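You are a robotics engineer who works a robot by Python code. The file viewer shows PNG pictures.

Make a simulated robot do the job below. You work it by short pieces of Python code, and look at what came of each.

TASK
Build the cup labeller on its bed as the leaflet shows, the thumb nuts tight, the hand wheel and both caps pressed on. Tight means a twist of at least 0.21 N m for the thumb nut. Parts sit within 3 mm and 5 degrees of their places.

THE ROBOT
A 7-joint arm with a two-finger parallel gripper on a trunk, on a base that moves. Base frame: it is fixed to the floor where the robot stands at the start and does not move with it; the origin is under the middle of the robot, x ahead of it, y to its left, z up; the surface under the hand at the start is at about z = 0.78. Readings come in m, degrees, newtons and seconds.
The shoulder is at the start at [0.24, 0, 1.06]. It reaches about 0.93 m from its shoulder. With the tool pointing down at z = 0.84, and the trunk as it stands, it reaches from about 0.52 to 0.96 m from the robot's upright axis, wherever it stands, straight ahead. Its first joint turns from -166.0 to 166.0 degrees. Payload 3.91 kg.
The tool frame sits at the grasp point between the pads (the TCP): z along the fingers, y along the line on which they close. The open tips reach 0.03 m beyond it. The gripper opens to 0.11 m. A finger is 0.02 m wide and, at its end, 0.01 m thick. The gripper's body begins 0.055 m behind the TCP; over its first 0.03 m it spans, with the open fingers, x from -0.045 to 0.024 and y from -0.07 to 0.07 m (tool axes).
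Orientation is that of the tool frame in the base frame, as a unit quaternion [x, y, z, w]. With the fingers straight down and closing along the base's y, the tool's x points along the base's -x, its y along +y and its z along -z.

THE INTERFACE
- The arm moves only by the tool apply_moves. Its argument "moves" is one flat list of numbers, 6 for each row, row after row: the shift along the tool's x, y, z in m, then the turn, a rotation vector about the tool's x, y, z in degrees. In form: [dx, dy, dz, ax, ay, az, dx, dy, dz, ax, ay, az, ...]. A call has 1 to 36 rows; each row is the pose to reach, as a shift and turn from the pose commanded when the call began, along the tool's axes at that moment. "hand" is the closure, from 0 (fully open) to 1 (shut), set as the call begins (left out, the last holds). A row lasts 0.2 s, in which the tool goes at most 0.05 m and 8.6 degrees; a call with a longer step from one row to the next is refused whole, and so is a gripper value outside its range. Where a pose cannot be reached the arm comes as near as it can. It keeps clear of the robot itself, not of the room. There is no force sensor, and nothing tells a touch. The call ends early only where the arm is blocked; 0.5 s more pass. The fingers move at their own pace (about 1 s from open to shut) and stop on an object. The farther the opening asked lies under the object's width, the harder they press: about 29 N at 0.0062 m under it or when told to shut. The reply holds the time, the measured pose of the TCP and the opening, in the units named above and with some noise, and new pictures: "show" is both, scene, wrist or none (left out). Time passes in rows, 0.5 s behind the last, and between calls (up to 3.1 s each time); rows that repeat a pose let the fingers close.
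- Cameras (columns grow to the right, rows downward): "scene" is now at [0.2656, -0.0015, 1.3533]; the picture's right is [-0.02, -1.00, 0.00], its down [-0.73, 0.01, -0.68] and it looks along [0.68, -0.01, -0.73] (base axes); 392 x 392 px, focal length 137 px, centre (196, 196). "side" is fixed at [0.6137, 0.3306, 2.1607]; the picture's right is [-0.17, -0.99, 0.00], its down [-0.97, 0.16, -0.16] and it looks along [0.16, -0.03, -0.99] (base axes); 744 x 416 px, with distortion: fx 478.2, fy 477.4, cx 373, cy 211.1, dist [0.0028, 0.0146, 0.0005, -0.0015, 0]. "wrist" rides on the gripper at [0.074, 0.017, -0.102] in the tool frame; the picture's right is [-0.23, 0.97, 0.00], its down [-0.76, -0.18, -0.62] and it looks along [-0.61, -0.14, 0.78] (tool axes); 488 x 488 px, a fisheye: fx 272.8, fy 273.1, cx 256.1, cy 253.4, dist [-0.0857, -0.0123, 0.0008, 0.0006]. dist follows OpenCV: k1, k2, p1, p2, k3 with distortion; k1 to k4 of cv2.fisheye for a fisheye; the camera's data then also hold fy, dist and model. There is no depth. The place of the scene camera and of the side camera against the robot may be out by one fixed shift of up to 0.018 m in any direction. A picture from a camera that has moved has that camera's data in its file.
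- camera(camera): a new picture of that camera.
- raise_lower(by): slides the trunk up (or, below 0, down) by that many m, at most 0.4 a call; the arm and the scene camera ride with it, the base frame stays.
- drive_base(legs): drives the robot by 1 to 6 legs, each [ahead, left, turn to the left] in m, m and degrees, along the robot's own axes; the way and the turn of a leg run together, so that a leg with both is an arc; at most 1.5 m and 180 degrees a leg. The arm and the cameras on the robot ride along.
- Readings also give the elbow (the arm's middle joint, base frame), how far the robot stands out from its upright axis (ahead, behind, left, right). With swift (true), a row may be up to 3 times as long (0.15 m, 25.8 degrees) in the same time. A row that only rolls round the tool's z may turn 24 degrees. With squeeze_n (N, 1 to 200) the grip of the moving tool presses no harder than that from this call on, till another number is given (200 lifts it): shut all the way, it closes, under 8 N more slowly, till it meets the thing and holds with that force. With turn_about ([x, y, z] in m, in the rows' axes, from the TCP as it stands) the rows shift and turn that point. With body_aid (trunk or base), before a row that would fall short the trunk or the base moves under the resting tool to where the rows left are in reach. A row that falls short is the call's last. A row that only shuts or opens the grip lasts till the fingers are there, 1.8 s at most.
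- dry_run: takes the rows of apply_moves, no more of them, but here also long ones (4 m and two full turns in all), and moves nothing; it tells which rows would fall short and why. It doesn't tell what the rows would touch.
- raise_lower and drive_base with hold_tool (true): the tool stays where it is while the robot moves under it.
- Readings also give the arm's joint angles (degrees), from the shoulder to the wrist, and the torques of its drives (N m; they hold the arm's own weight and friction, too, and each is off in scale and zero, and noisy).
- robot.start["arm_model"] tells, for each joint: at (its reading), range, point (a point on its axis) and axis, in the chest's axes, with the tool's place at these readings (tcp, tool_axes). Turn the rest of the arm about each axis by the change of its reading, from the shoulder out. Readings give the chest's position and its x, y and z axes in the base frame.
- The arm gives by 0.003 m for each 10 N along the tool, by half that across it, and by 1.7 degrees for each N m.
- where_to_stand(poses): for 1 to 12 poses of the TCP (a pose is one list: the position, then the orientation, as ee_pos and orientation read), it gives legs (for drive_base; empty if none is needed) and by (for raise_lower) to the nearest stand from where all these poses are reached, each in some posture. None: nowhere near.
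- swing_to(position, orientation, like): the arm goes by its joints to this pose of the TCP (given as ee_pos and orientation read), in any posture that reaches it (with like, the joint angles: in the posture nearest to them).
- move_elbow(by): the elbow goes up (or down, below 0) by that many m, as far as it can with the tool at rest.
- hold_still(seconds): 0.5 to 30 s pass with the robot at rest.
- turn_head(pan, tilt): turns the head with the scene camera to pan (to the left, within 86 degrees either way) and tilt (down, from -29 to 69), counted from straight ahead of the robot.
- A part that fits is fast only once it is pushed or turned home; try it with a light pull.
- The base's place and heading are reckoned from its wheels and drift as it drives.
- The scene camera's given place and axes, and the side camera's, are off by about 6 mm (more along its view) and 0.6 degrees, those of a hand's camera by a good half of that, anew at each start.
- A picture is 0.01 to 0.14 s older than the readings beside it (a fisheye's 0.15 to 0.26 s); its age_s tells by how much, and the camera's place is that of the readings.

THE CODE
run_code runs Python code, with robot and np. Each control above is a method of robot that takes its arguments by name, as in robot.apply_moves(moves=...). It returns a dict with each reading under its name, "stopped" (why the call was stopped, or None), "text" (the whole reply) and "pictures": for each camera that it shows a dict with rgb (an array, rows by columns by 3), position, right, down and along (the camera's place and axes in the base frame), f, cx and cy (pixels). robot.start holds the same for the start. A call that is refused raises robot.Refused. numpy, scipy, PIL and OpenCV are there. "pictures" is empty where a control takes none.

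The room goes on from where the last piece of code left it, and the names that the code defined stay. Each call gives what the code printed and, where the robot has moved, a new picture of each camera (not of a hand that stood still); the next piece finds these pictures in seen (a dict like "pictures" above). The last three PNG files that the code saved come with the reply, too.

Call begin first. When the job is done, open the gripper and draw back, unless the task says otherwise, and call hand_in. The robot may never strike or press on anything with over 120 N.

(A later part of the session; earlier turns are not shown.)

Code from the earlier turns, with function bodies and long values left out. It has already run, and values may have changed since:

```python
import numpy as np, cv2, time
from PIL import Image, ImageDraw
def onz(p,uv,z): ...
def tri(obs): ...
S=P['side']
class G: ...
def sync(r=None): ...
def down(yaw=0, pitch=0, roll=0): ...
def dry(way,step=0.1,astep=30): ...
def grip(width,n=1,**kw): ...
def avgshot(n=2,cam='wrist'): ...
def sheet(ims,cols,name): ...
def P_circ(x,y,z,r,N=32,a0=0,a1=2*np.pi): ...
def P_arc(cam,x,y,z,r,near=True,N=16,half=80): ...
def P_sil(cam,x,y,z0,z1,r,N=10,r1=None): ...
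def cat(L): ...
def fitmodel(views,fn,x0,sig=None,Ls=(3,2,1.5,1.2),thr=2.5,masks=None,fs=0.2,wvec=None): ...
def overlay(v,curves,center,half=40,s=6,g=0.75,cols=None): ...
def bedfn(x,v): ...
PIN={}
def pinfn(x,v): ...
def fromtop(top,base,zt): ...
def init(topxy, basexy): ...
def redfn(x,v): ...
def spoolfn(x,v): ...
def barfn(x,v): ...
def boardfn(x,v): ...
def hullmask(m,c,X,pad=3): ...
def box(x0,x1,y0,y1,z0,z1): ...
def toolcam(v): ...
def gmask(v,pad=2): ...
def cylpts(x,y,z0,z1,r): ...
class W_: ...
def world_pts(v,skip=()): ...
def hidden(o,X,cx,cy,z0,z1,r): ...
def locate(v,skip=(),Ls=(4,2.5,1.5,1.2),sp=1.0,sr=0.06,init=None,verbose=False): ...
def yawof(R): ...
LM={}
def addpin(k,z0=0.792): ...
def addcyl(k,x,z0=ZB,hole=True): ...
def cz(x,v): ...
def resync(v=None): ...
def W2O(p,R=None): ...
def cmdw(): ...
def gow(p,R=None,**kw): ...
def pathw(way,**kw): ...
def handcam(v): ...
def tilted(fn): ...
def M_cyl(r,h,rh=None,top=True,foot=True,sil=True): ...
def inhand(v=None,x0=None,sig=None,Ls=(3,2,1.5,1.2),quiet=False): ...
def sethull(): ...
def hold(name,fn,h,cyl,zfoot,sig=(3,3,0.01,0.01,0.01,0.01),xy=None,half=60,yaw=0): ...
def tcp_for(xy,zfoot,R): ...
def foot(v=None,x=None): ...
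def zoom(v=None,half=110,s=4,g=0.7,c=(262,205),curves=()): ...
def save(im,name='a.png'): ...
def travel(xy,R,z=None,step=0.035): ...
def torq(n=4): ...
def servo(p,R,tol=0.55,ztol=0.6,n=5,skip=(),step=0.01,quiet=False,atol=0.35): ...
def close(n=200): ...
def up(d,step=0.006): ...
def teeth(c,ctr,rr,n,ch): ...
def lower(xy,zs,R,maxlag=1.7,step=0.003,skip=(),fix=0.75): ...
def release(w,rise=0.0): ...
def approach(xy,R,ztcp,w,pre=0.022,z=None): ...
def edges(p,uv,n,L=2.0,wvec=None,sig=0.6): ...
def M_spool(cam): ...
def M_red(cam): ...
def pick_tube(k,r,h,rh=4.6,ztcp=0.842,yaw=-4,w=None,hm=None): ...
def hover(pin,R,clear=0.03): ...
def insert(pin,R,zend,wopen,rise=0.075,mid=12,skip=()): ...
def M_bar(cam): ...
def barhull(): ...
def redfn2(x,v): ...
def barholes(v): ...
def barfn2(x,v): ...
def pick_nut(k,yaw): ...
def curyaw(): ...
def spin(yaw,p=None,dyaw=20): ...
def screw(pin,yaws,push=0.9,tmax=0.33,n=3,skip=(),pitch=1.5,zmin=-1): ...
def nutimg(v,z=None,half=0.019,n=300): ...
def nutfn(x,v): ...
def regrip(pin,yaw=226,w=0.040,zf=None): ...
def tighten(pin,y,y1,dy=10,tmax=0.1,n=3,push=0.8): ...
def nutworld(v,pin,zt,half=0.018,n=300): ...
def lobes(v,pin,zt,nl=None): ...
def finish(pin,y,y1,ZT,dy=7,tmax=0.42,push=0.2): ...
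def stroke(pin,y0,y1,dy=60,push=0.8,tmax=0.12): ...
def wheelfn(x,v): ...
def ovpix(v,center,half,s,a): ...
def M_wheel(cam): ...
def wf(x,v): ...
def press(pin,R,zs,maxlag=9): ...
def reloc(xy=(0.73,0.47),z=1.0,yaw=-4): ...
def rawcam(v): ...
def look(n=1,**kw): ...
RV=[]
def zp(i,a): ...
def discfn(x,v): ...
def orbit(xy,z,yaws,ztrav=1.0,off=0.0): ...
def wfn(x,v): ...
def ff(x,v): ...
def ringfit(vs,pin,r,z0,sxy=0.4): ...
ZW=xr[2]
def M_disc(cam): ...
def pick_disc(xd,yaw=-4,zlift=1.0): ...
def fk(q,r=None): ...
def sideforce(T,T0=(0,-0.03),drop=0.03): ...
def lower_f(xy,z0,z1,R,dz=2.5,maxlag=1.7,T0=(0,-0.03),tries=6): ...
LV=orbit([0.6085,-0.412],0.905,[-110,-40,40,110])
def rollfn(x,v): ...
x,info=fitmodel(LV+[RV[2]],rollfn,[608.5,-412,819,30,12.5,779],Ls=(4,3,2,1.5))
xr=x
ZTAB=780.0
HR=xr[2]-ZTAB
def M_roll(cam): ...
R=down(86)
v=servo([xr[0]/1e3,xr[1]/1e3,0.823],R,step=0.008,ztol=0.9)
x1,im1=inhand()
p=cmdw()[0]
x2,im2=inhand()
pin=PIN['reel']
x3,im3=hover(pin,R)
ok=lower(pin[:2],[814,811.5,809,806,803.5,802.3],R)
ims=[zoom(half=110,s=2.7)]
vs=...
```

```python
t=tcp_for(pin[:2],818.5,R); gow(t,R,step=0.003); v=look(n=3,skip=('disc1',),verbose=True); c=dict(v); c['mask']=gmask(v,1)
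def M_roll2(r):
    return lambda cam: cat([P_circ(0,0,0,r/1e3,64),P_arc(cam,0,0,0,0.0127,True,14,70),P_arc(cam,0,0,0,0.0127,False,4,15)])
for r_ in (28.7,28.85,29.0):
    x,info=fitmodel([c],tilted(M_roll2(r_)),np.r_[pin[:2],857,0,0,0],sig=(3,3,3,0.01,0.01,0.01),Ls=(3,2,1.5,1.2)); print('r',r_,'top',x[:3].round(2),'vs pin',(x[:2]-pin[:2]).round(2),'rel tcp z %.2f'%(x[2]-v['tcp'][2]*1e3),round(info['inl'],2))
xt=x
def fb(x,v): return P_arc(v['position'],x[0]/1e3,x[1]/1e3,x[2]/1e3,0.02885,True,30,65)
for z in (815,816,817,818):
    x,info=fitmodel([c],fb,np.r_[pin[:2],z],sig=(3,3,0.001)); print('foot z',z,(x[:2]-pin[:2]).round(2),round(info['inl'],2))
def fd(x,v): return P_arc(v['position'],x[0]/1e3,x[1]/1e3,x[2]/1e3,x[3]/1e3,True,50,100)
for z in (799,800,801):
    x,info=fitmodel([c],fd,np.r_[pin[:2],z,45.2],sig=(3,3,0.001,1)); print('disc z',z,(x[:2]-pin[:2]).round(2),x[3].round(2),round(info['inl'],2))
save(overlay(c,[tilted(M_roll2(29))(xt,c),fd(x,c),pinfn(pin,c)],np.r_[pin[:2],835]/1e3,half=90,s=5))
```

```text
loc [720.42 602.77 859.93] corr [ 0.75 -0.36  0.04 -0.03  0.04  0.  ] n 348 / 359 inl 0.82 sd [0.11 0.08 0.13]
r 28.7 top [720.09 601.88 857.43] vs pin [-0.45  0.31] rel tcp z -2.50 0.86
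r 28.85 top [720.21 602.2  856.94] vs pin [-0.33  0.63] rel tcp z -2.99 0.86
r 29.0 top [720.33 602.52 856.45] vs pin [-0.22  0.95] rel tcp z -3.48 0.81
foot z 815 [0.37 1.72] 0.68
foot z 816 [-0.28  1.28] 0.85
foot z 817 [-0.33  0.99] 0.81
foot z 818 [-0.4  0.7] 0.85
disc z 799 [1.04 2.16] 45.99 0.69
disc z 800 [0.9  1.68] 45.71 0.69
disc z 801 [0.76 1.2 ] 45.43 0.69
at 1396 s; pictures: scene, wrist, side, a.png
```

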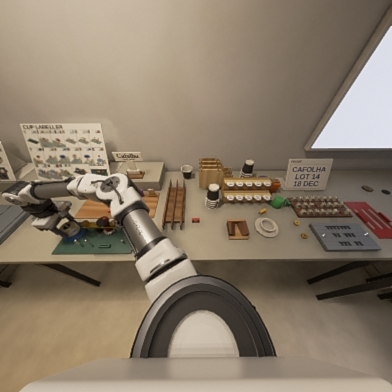

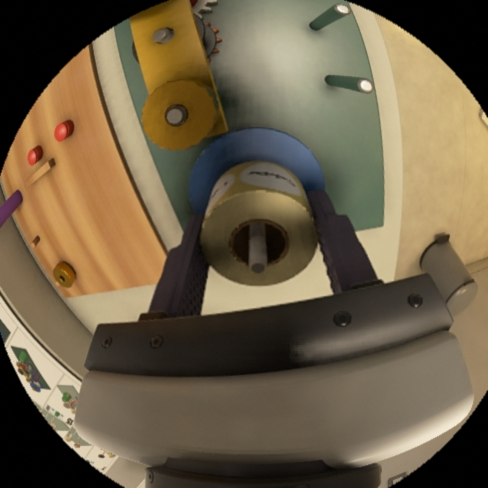

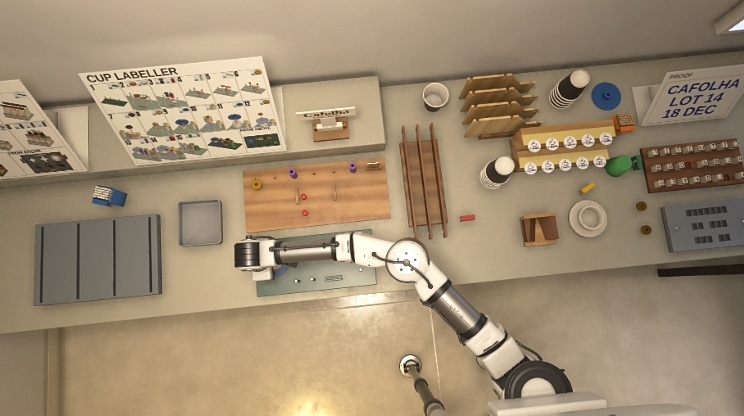

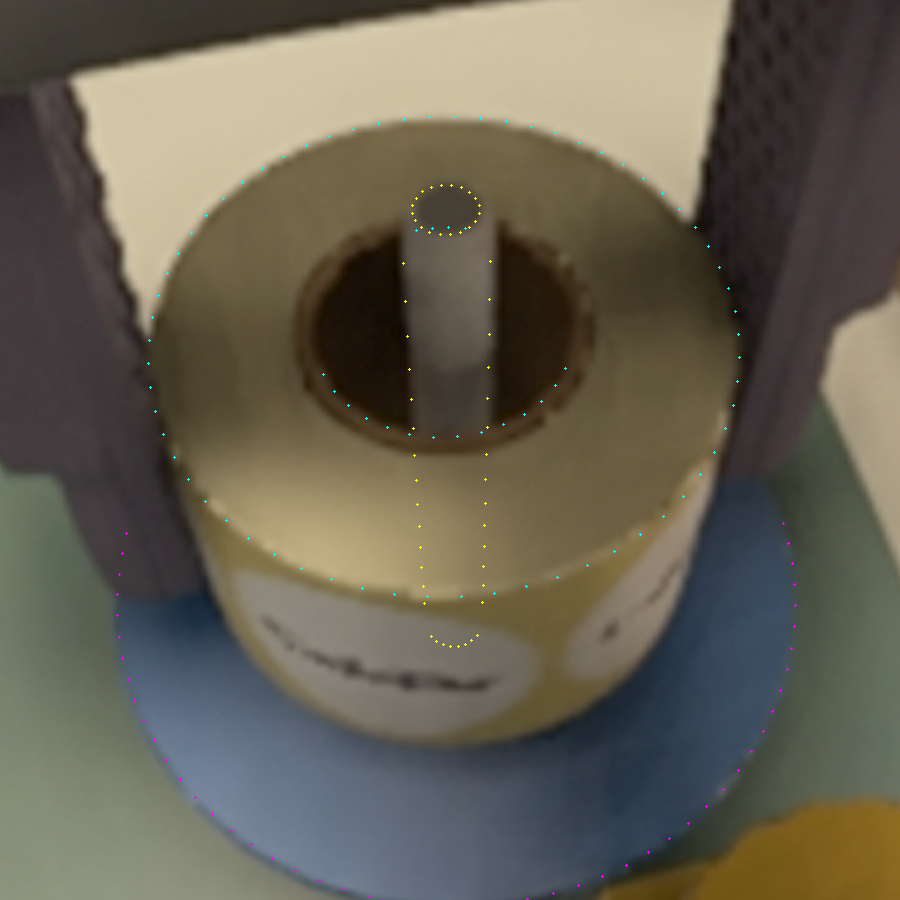

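```python
LM['disc1']['fn']=None
aim=pin[:2]+[0.75,0.4]
servo(tcp_for(aim,818.5,R),R,step=0.004,tol=0.45,n=6,ztol=0.9)
ok=lower(aim,[816.5,814.5,812,809,806,804.3],R,fix=0)
ims=[zoom(half=110,s=2.7)]
sheet(ims,1,'a.png')
```

```text
servo it 2 err [-0.19 -0.45  0.09] ang [ 0.12  0.06 -0.18] inl 0.80 n 347 sd [0.12 0.08 0.14]
foot z 816.5 err [-0.54 -0.24  0.37] ang [ 0.15  0.18 -0.17] w 0.0573 tq [ 0.31 21.66  7.79 -1.64 -0.03 -0.01 -0.08] inl 0.78
foot z 814.5 err [-0.62 -0.26  0.44] ang [ 0.15  0.12 -0.18] w 0.0573 tq [ 0.32 21.54  7.41 -1.29 -0.03  0.02 -0.07] inl 0.79
foot z 812.0 err [-0.6  -0.22  0.61] ang [ 0.11  0.13 -0.18] w 0.0573 tq [ 0.44 22.08  7.65 -1.17 -0.01 -0.08 -0.06] inl 0.77
foot z 809.0 err [-0.58 -0.2   0.34] ang [ 0.13  0.13 -0.18] w 0.0573 tq [ 0.91 22.2   7.8  -1.16 -0.04 -0.15 -0.06] inl 0.78
foot z 806.0 err [-1.17 -0.07  0.43] ang [ 0.15  0.11 -0.17] w 0.0573 tq [ 0.59 21.86  7.85 -1.42 -0.02 -0.06 -0.09] inl 0.78
foot z 804.3 err [-1.12 -0.11  0.25] ang [ 0.15  0.08 -0.18] w 0.0573 tq [ 0.52 21.98  7.65 -1.26 -0.05 -0.01 -0.08] inl 0.77
at 1406 s; pictures: scene, wrist, side, a.png
```

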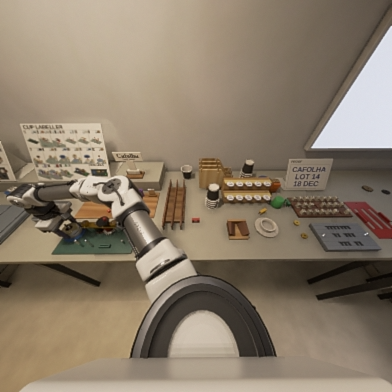

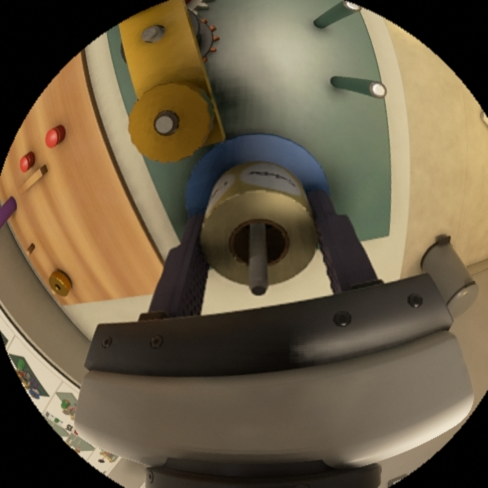

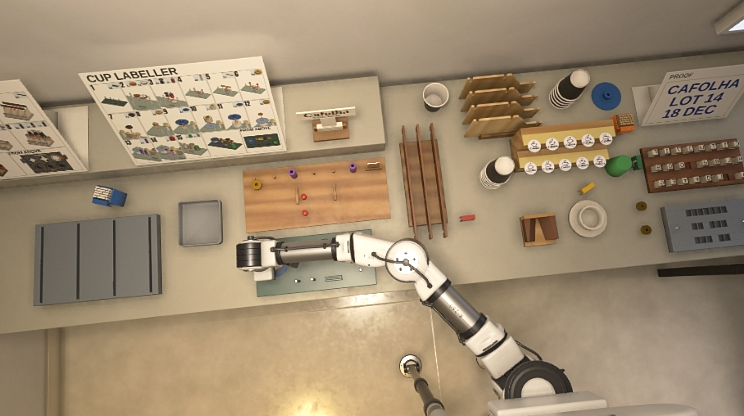

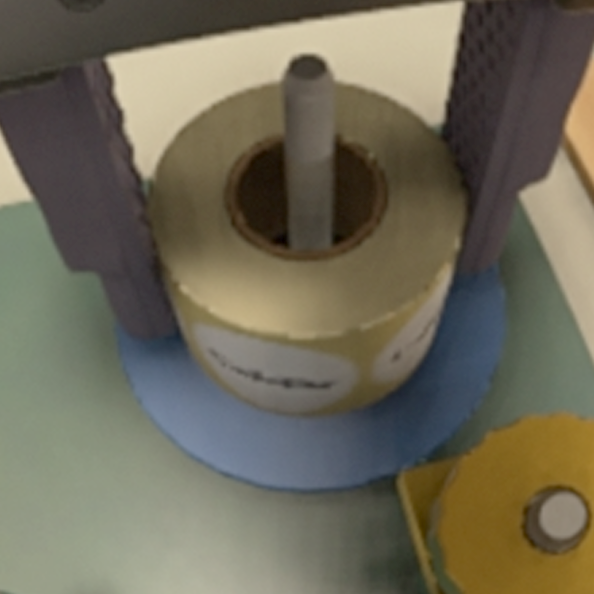

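```python
ok=lower(aim,[803.2,802.2],R,fix=0,maxlag=1.2)
release(0.070); look(); resync(); up(0.085,0.01); vs=[look(verbose=True)]; spin(-4); vs.append(look(verbose=True))
xr2,fn=ringfit(vs,pin,28.85,842,sxy=1.5); ZR=xr2[2]
sheet([overlay(v,[fn(xr2,v)],np.r_[pin[:2],825]/1e3,half=75,s=4) for v in vs],2,'a.png')
addpin('reel',0.846); LM['roll']=dict(cyl=[(pin[0]/1e3,pin[1]/1e3,0.80,ZR/1e3,0.029)])
print(onz(S,(660,271),0.0))
up(0.1,0.02); spin(-4,[0.69,0.06,1.05]); grip(0.07)
r=robot.drive_base(legs=[[0.065,-0.42,0]]); print(r['text']); sync()
```

```text
foot z 803.2 err [-1.14 -0.87  1.23] ang [ 0.16  0.12 -0.19] w 0.0573 tq [ 0.59 20.04  6.39 -1.1  -0.03 -0.23 -0.1 ] inl 0.80
LAG
loc [720.21 601.14 931.46] corr [ 0.16 -0.08  0.22  0.02  0.01 -0.01] n 473 / 490 inl 0.86 sd [0.14 0.14 0.18]
loc [720.1  601.3  931.78] corr [ 0.26  0.12  0.03  0.   -0.02 -0.01] n 309 / 318 inl 0.86 sd [0.17 0.16 0.23]
ring [720.65 601.51 842.55  28.79] inl 0.75
[ 0.4764 -0.9513  0.    ]
t: 1424.5
ee_pos: [0.7222, -0.3857, 1.053]
orientation: [0.037, 0.999, -0.002, -0.003]
width: 0.0704
joint angles: [62.0, 103.8, -68.3, 126.3, 114.2, -98.7, 68.4]
joint torques: [0.2, 11.87, 7.83, -3.08, 0.0, 0.0, -0.02]
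elbow: [0.5402, -0.6903, 1.1896]
trunk travel left (down, up): [-0.607, 0.075]
robot x, y, heading: [0.1333, -0.3645, -4.7]
stands out: [0.637, 0.34, 0.34, 0.354]
chest position: [0.271, -0.3782, 1.0918]
chest axes: [[0.9968, -0.0801, -0.0001], [0.0801, 0.9968, 0.0002], [0.0, -0.0002, 1.0]]
head pan, tilt: [-0.1, 47.0]
at 1425 s; pictures: scene, wrist, side, a.png
```

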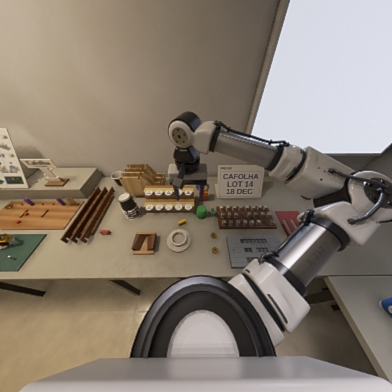

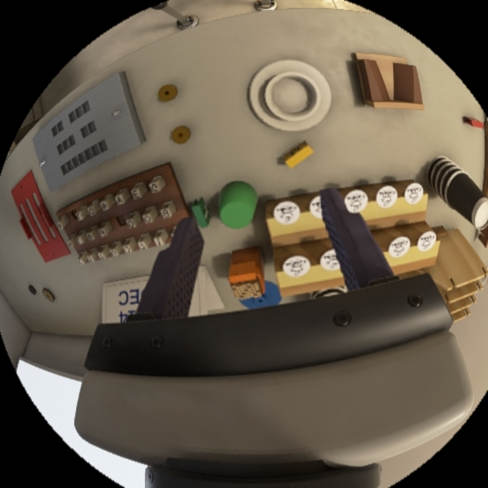

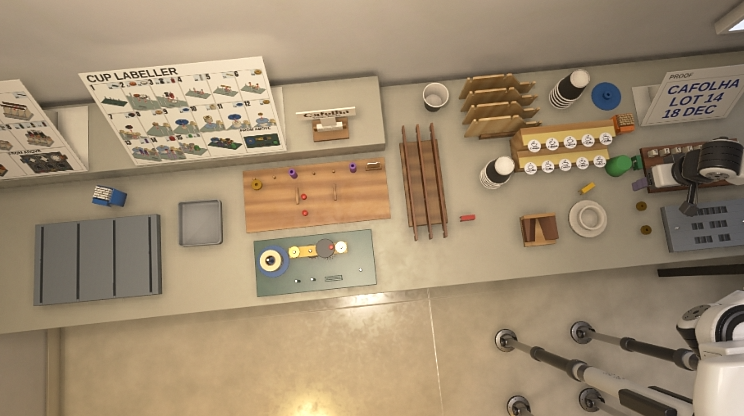

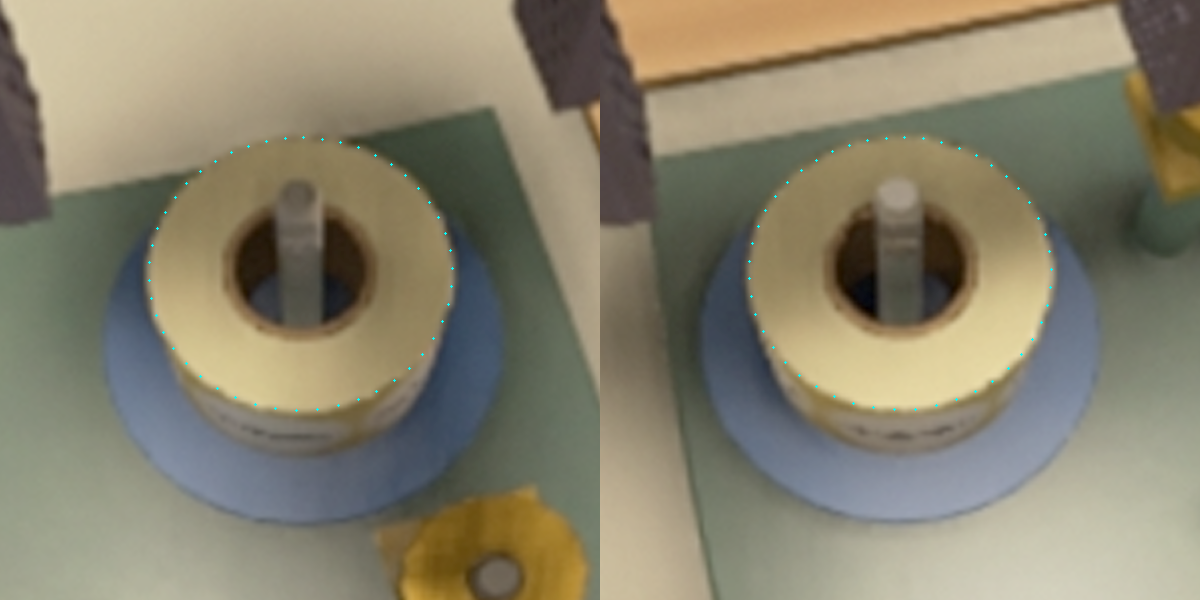

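```python
SV=[]
for (x,y,z,a) in [(0.90,-0.45,1.08,-4),(1.0,-0.38,1.08,-4),(1.0,-0.50,1.10,-4)]:
    print(dry([W2O([x,y,z],down(a))]))
    spin(a,[x,y,z]); SV.append(rawcam(avgshot(2))); print(G.r['elbow'],G.q)
sheet([zoom(v,half=225,s=2,c=(256,200),g=0.8)[100:850] for v in SV],2,'a.png')
```

```text
every row is in reach
[0.6033, -0.6462, 1.1869] [  49.6  104.   -75.4   88.4  104.1 -104.4   42. ]
every row is in reach
[0.6846, -0.5389, 1.1941] [  27.4  105.5  -82.2   60.3  100.  -104.1   34.8]
every row is in reach
[0.6589, -0.5786, 1.1988] [  34.9  105.7  -80.3   54.1   97.5 -106.7   21.3]
at 1431 s; pictures: scene, wrist, side, a.png
```

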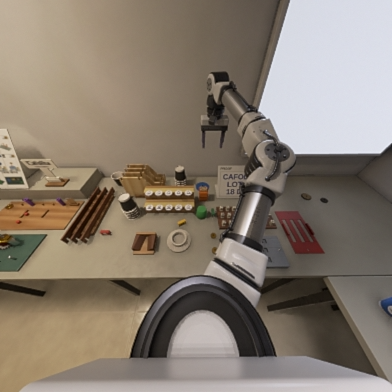

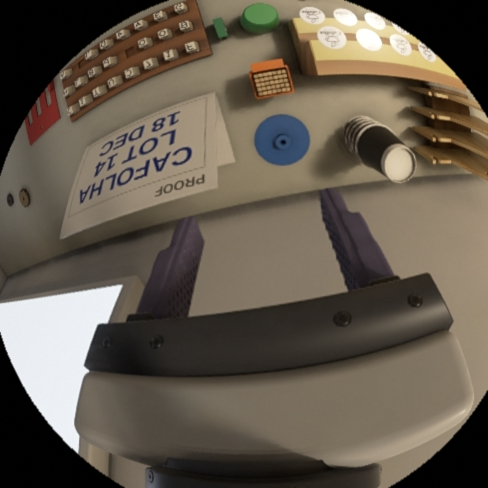

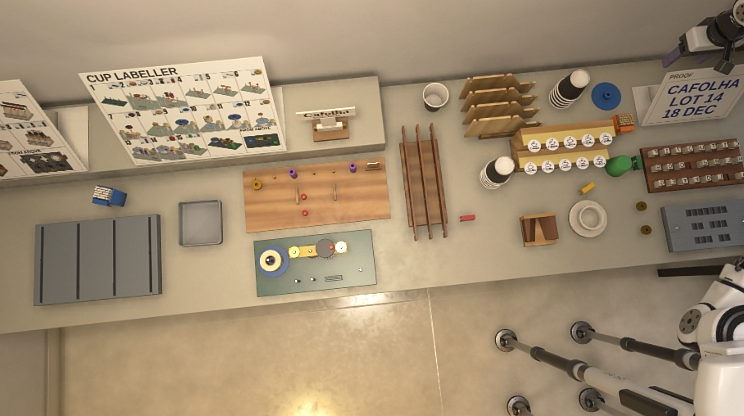

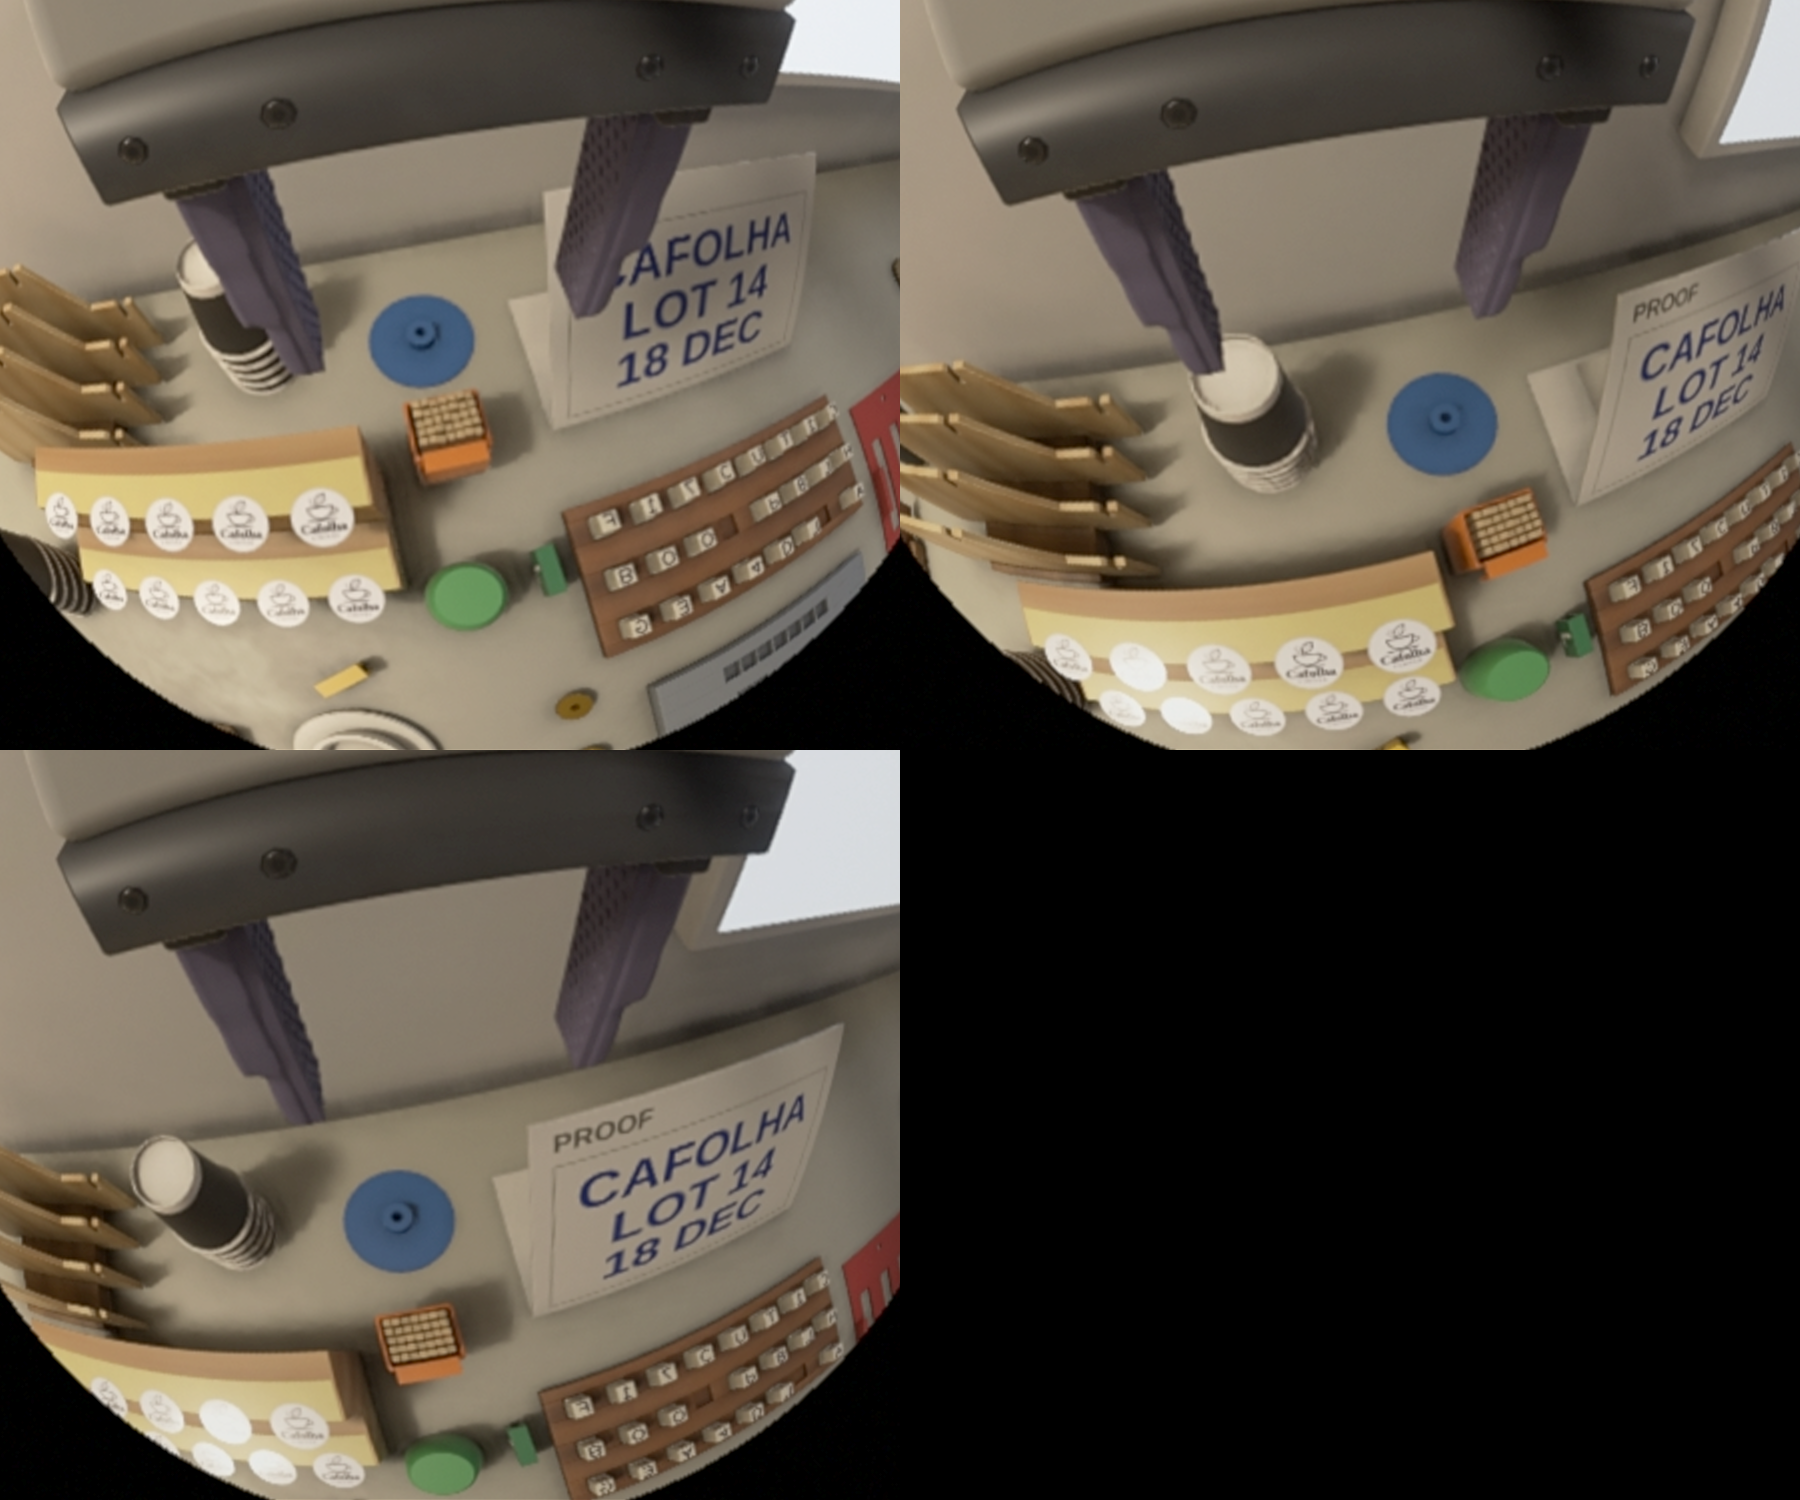

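```python
import glob,os
def px(a): return np.array([256,200])-(np.array([a[0],a[1]+100])-450)/2
def T_(*obs): return tri([(SV[i],px(a)) for i,a in obs])
print('hub',T_((0,(420,332)),(1,(545,418)),(2,(397,467))))
print('cup',T_((1,(335,377)),(2,(165,421))))
print('signTL',T_((0,(543,193)),(1,(718,294)),(2,(528,375))))
print('signBL',T_((0,(554,428)),(1,(680,503)),(2,(535,565))))
print('box',T_((0,(447,418)),(1,(606,522)),(2,(420,584))))
print([v['tcp'].round(3) for v in SV], cmdw()[0], G.q)
sheet([zoom(v,half=200,s=2,c=(256,220)) for v in SV],2,'a.png')
```

```text
hub (array([ 1.0392, -0.4693,  0.7966]), [0.0002794374565681319, 0.0007383138721999166, 0.000790690170095544])
cup (array([ 1.0602, -0.335 ,  0.9177]), [0.0014029413117298394, 0.0014029413117298383])
signTL (array([ 1.0239, -0.55  ,  0.9489]), [0.0008108364335149381, 0.000683801865418372, 0.0006906900791485749])
signBL (array([ 0.929 , -0.5443,  0.7911]), [0.0013233794705410187, 0.0012371619208878884, 0.001262906847040041])
box (array([ 0.9385, -0.462 ,  0.8594]), [0.0005429728603953633, 0.0005132640656702442, 0.0005509797543726025])
[array([ 0.899, -0.451,  1.081]), array([ 1.   , -0.382,  1.082]), array([ 1.   , -0.5  ,  1.101])] [ 1.  -0.5  1.1] [  34.9  105.7  -80.3   54.1   97.5 -106.7   21.3]
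at 1431 s; pictures: a.png
```

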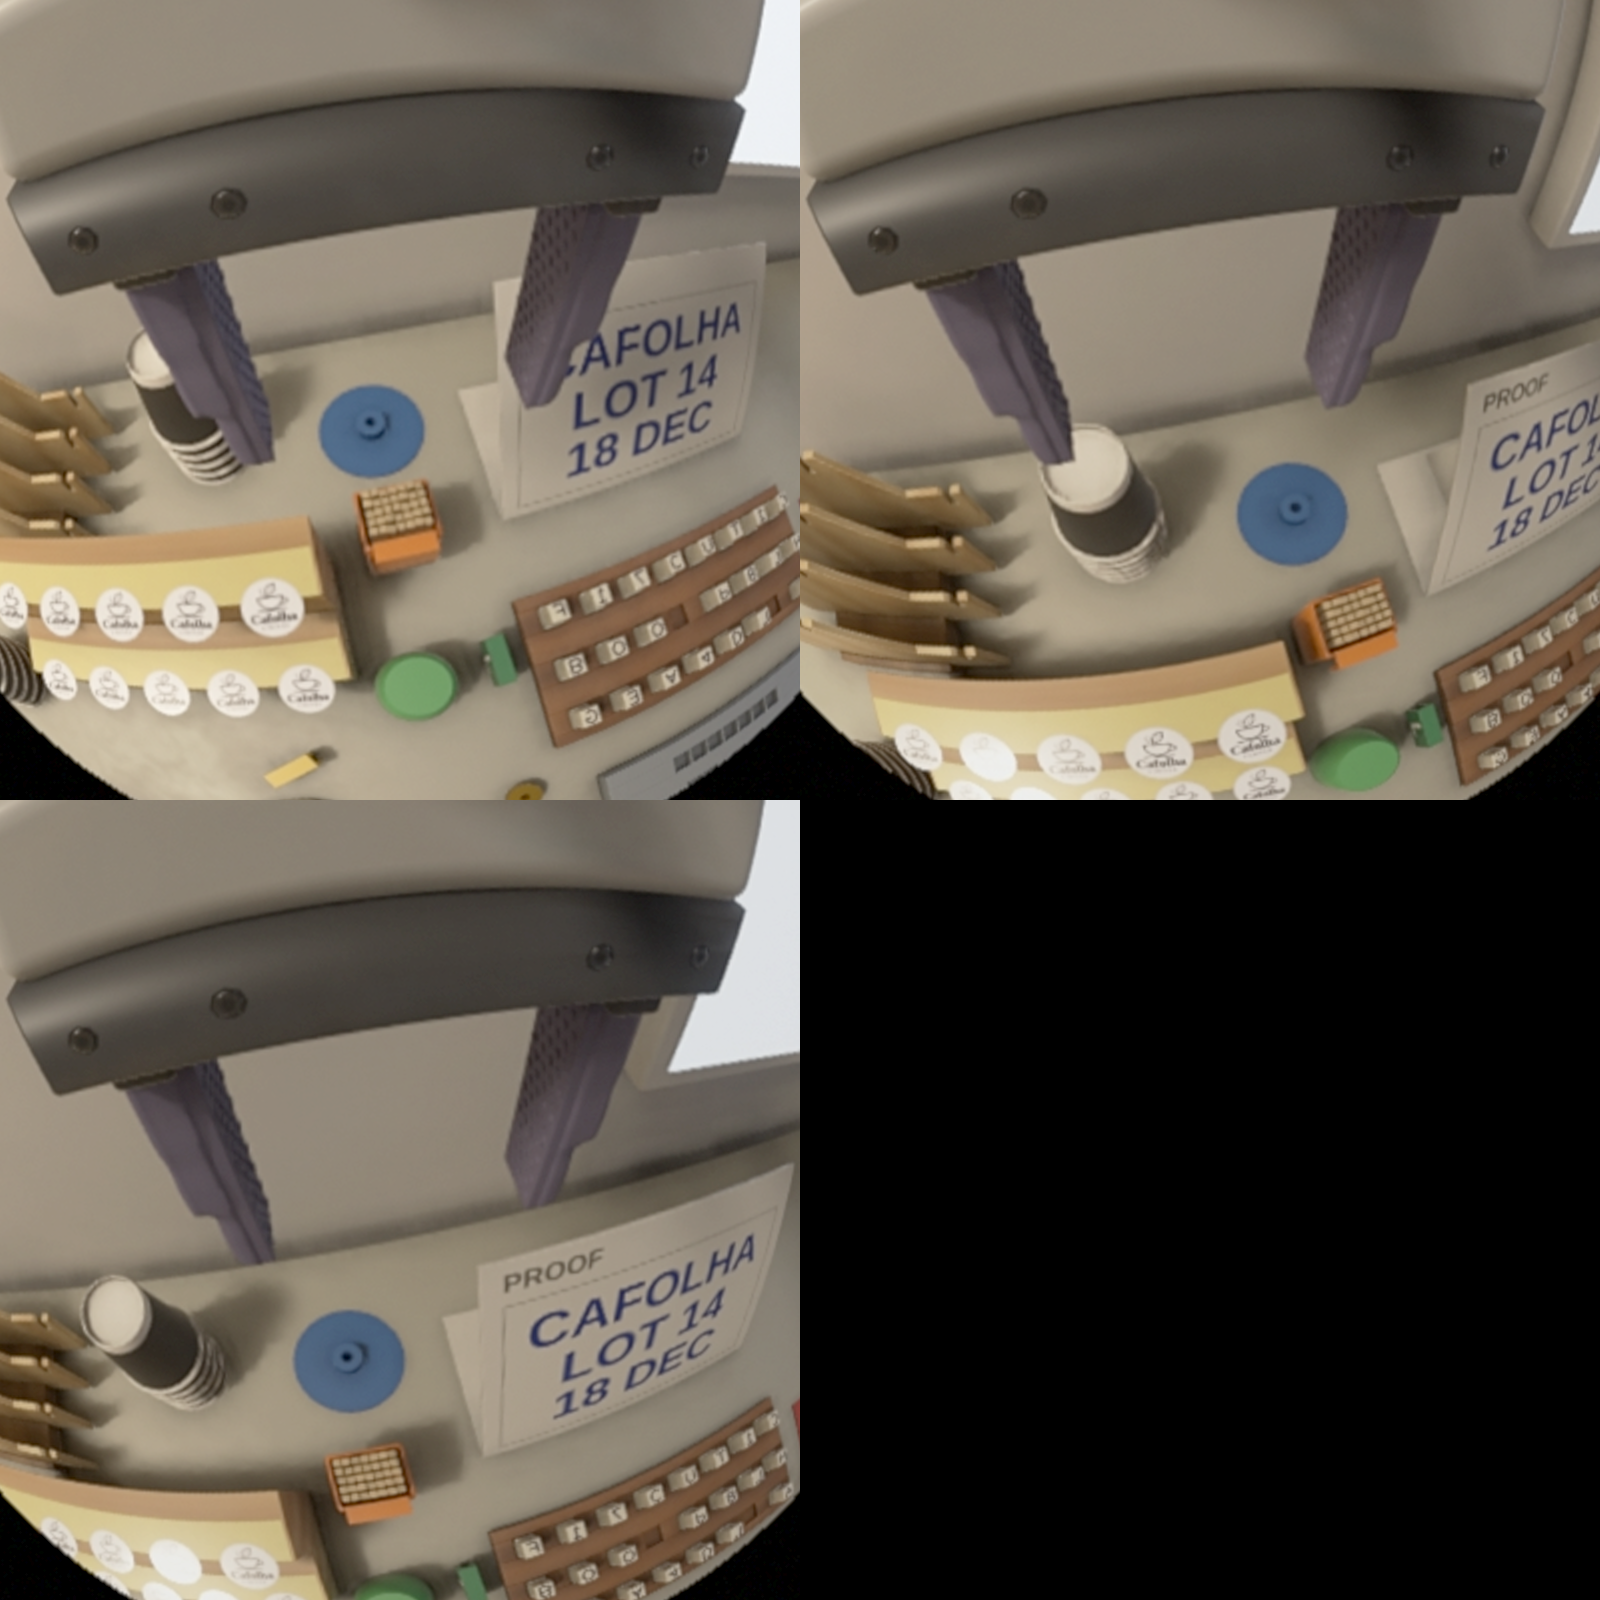

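```python
spin(18,[1.039,-0.469,1.05]); grip(0.036); SV.append(rawcam(avgshot(1)))
spin(18,[1.039,-0.469,0.99]); SV.append(rawcam(avgshot(1)))
print(G.q,G.r['elbow'] if 'elbow' in G.r else G.r.keys())
xd,info=fitmodel(SV,discfn,[1039.2,-469.3,782,45,795,11.2,4.7],Ls=(5,3,2,1.5)); print(xd.round(2),info['inl'])
sheet([overlay(v,[discfn(xd,v)],np.r_[xd[:2],790]/1e3,half=50,s=5) for v in SV]+[zoom(SV[-1],half=244,s=500/488,c=(244,244))],3,'a.png')
```

```text
[ 29.3  97.2 -85.4  51.2  93.  -98.   -0.2] [0.6878, -0.5535, 1.1423]
[1040.33 -469.71  782.62   45.08  795.26    4.59    4.59] 0.6076923076923076
at 1436 s; pictures: scene, wrist, side, a.png
```

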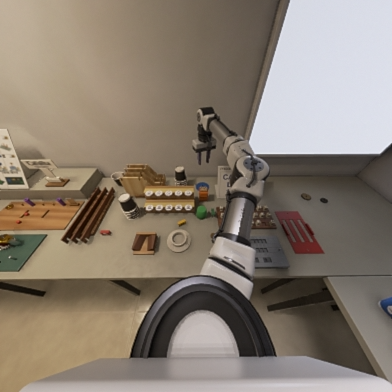

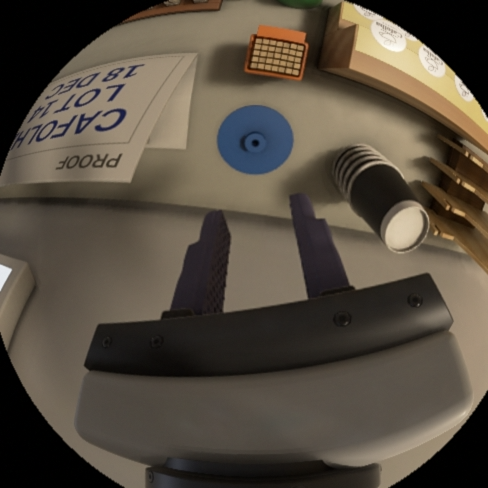

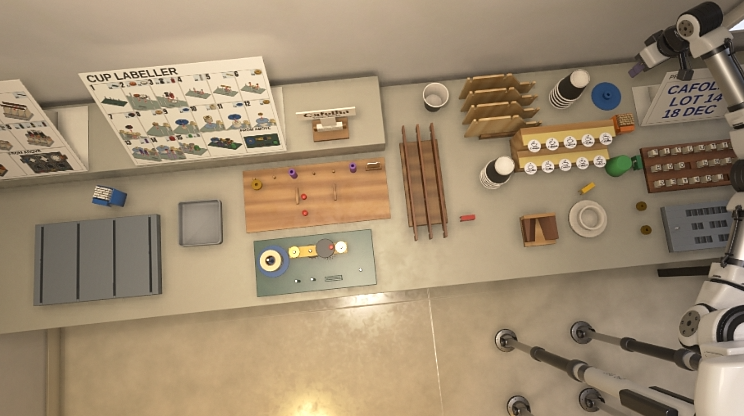

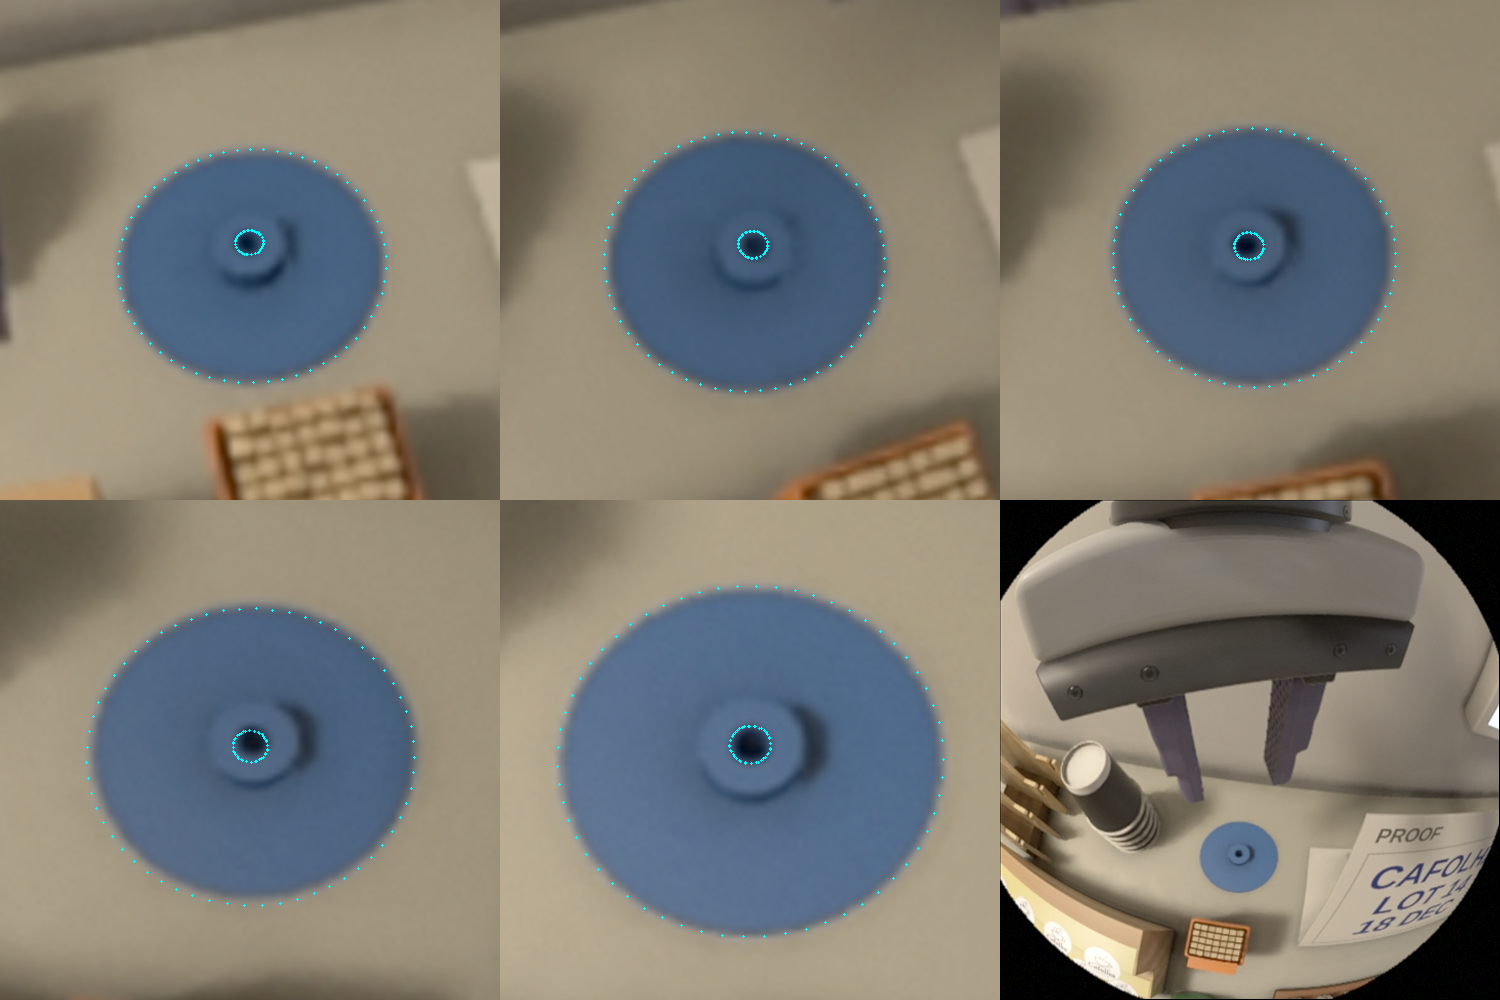

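```python
tc=toolcam(G.v if False else avgshot(1))
def rayplane(c,uv,ax,val):
    X=onz(dict(c,position=c['position'][[1,2,0]],right=c['right'][[1,2,0]],down=c['down'][[1,2,0]],along=c['along'][[1,2,0]]),uv,val)
    return np.array(X)[[2,0,1]]
for uv in [(97,325),(85,367),(429,273),(453,326),(75,425),(472,405),(148,470),(380,470)]:
    print(uv,[(rayplane(tc,uv,0,xx)*1e3).round(0) for xx in (0.015,0.024,0.03)])
spin(18,[1.0403,-0.4697,0.93]); SV.append(rawcam(avgshot(1))); print(G.r['elbow'],G.q)
save(zoom(SV[-1],half=244,s=2,c=(244,244)))
```

```text
(97, 325) [array([ 15., -65., -50.]), array([ 24., -53., -57.]), array([ 30., -45., -62.])]
(85, 367) [array([ 15., -64., -71.]), array([ 24., -52., -75.]), array([ 30., -44., -78.])]
(429, 273) [array([ 15.,  61., -49.]), array([ 24.,  54., -57.]), array([ 30.,  50., -62.])]
(453, 326) [array([ 15.,  60., -72.]), array([ 24.,  54., -76.]), array([ 30.,  50., -79.])]
(75, 425) [array([ 15., -62., -98.]), array([ 24., -51., -98.]), array([ 30., -43., -99.])]
(472, 405) [array([  15.,   58., -100.]), array([  24.,   52., -100.]), array([  30.,   48., -100.])]
(148, 470) [array([  15.,  -27., -104.]), array([  24.,  -21., -104.]), array([  30.,  -17., -104.])]
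(380, 470) [array([  15.,   30., -106.]), array([  24.,   28., -105.]), array([  30.,   27., -105.])]
[0.6874, -0.5596, 1.1128] [ 30.1  92.4 -87.6  53.   90.7 -93.2   0.4]
at 1438 s; pictures: scene, wrist, side, a.png
```

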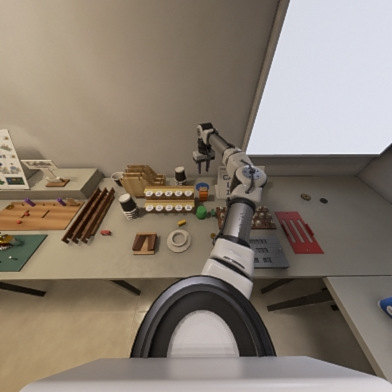

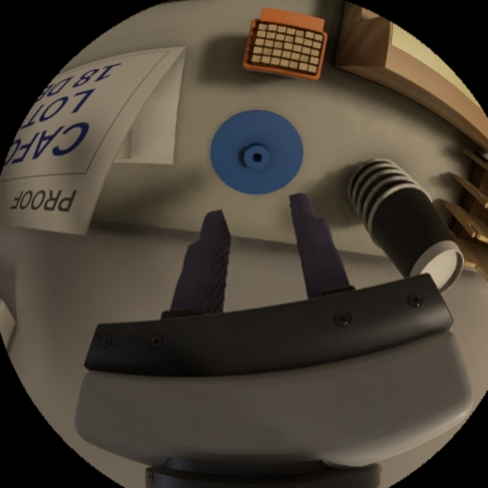

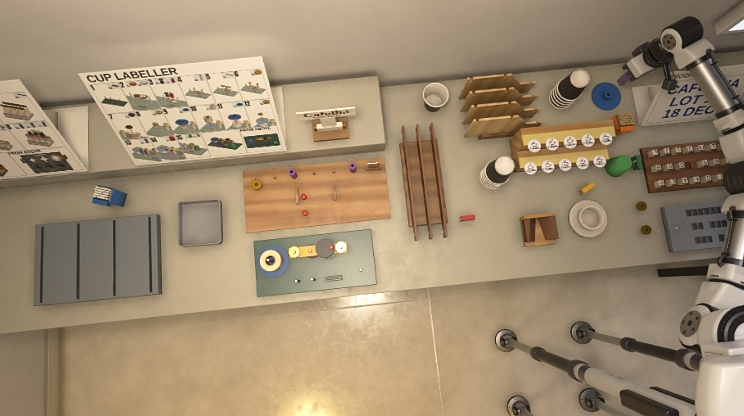

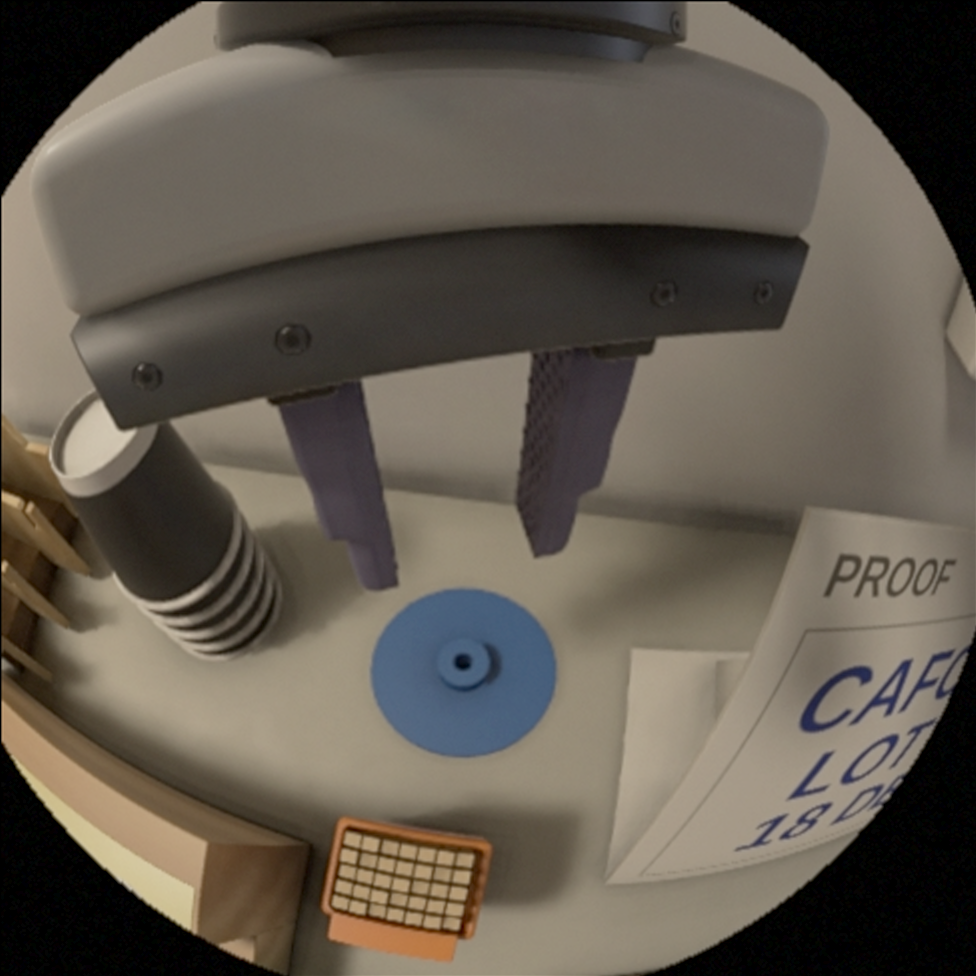

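```python
A,Pp,t=fk(G.q); print(Pp.round(3),A.round(2),t.round(3))
print('signTL',tri([(SV[0],px((543,193))),(SV[2],px((528,375))),(SV[-1],np.array([487.5,487.5])-np.array([808,508])/2)]))
xd,info=fitmodel(SV[2:],discfn,[1040.3,-469.7,782.6,45,795.2,11.4,4.6],sig=(3,3,3,0.5,3,0.3,0.3),Ls=(2,1.5,1.2)); print(xd.round(2),info['inl'])
spin(18,[xd[0]/1e3,xd[1]/1e3,0.875]); SV.append(rawcam(avgshot(1))); print(G.r['elbow'],G.q)
xd,info=fitmodel(SV[3:],discfn,xd,sig=(3,3,3,0.5,3,0.3,0.3),Ls=(2,1.5,1.2)); print(xd.round(2),info['inl'])
s=robot.camera(camera='scene')['pictures']['scene']['rgb']
save(np.asarray(Image.fromarray(s[100:240,150:290]).resize((840,840),Image.BICUBIC)))
```

```text
[[ 0.373 -0.386  1.197]
 [ 0.373 -0.386  1.097]
 [ 0.461 -0.447  1.101]
 [ 0.688 -0.561  1.113]
 [ 0.809 -0.559  1.121]
 [ 1.041 -0.482  1.135]
 [ 1.041 -0.481  1.065]] [[ 0.    0.   -1.  ]
 [-0.57 -0.82  0.  ]
 [ 0.82 -0.57  0.04]
 [-0.06 -0.01  1.  ]
 [ 0.95  0.31  0.06]
 [ 0.32 -0.95 -0.  ]
 [ 0.    0.   -1.  ]] [ 1.041 -0.481  0.93 ]
signTL (array([ 1.0243, -0.5503,  0.9483]), [0.0006832931063604132, 0.000636773309222283, 0.0007215221352848967])
[1043.18 -469.84  774.45   46.28  787.33   11.88    4.78] 0.662621359223301
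[0.6884, -0.5595, 1.0802] [ 29.6  87.6 -88.5  52.1  87.5 -89.6  -0.2]
[1039.97 -469.95  784.51   44.6   796.92   11.44    4.64] 0.7033248081841432
at 1439 s; pictures: scene, wrist, side, a.png
```

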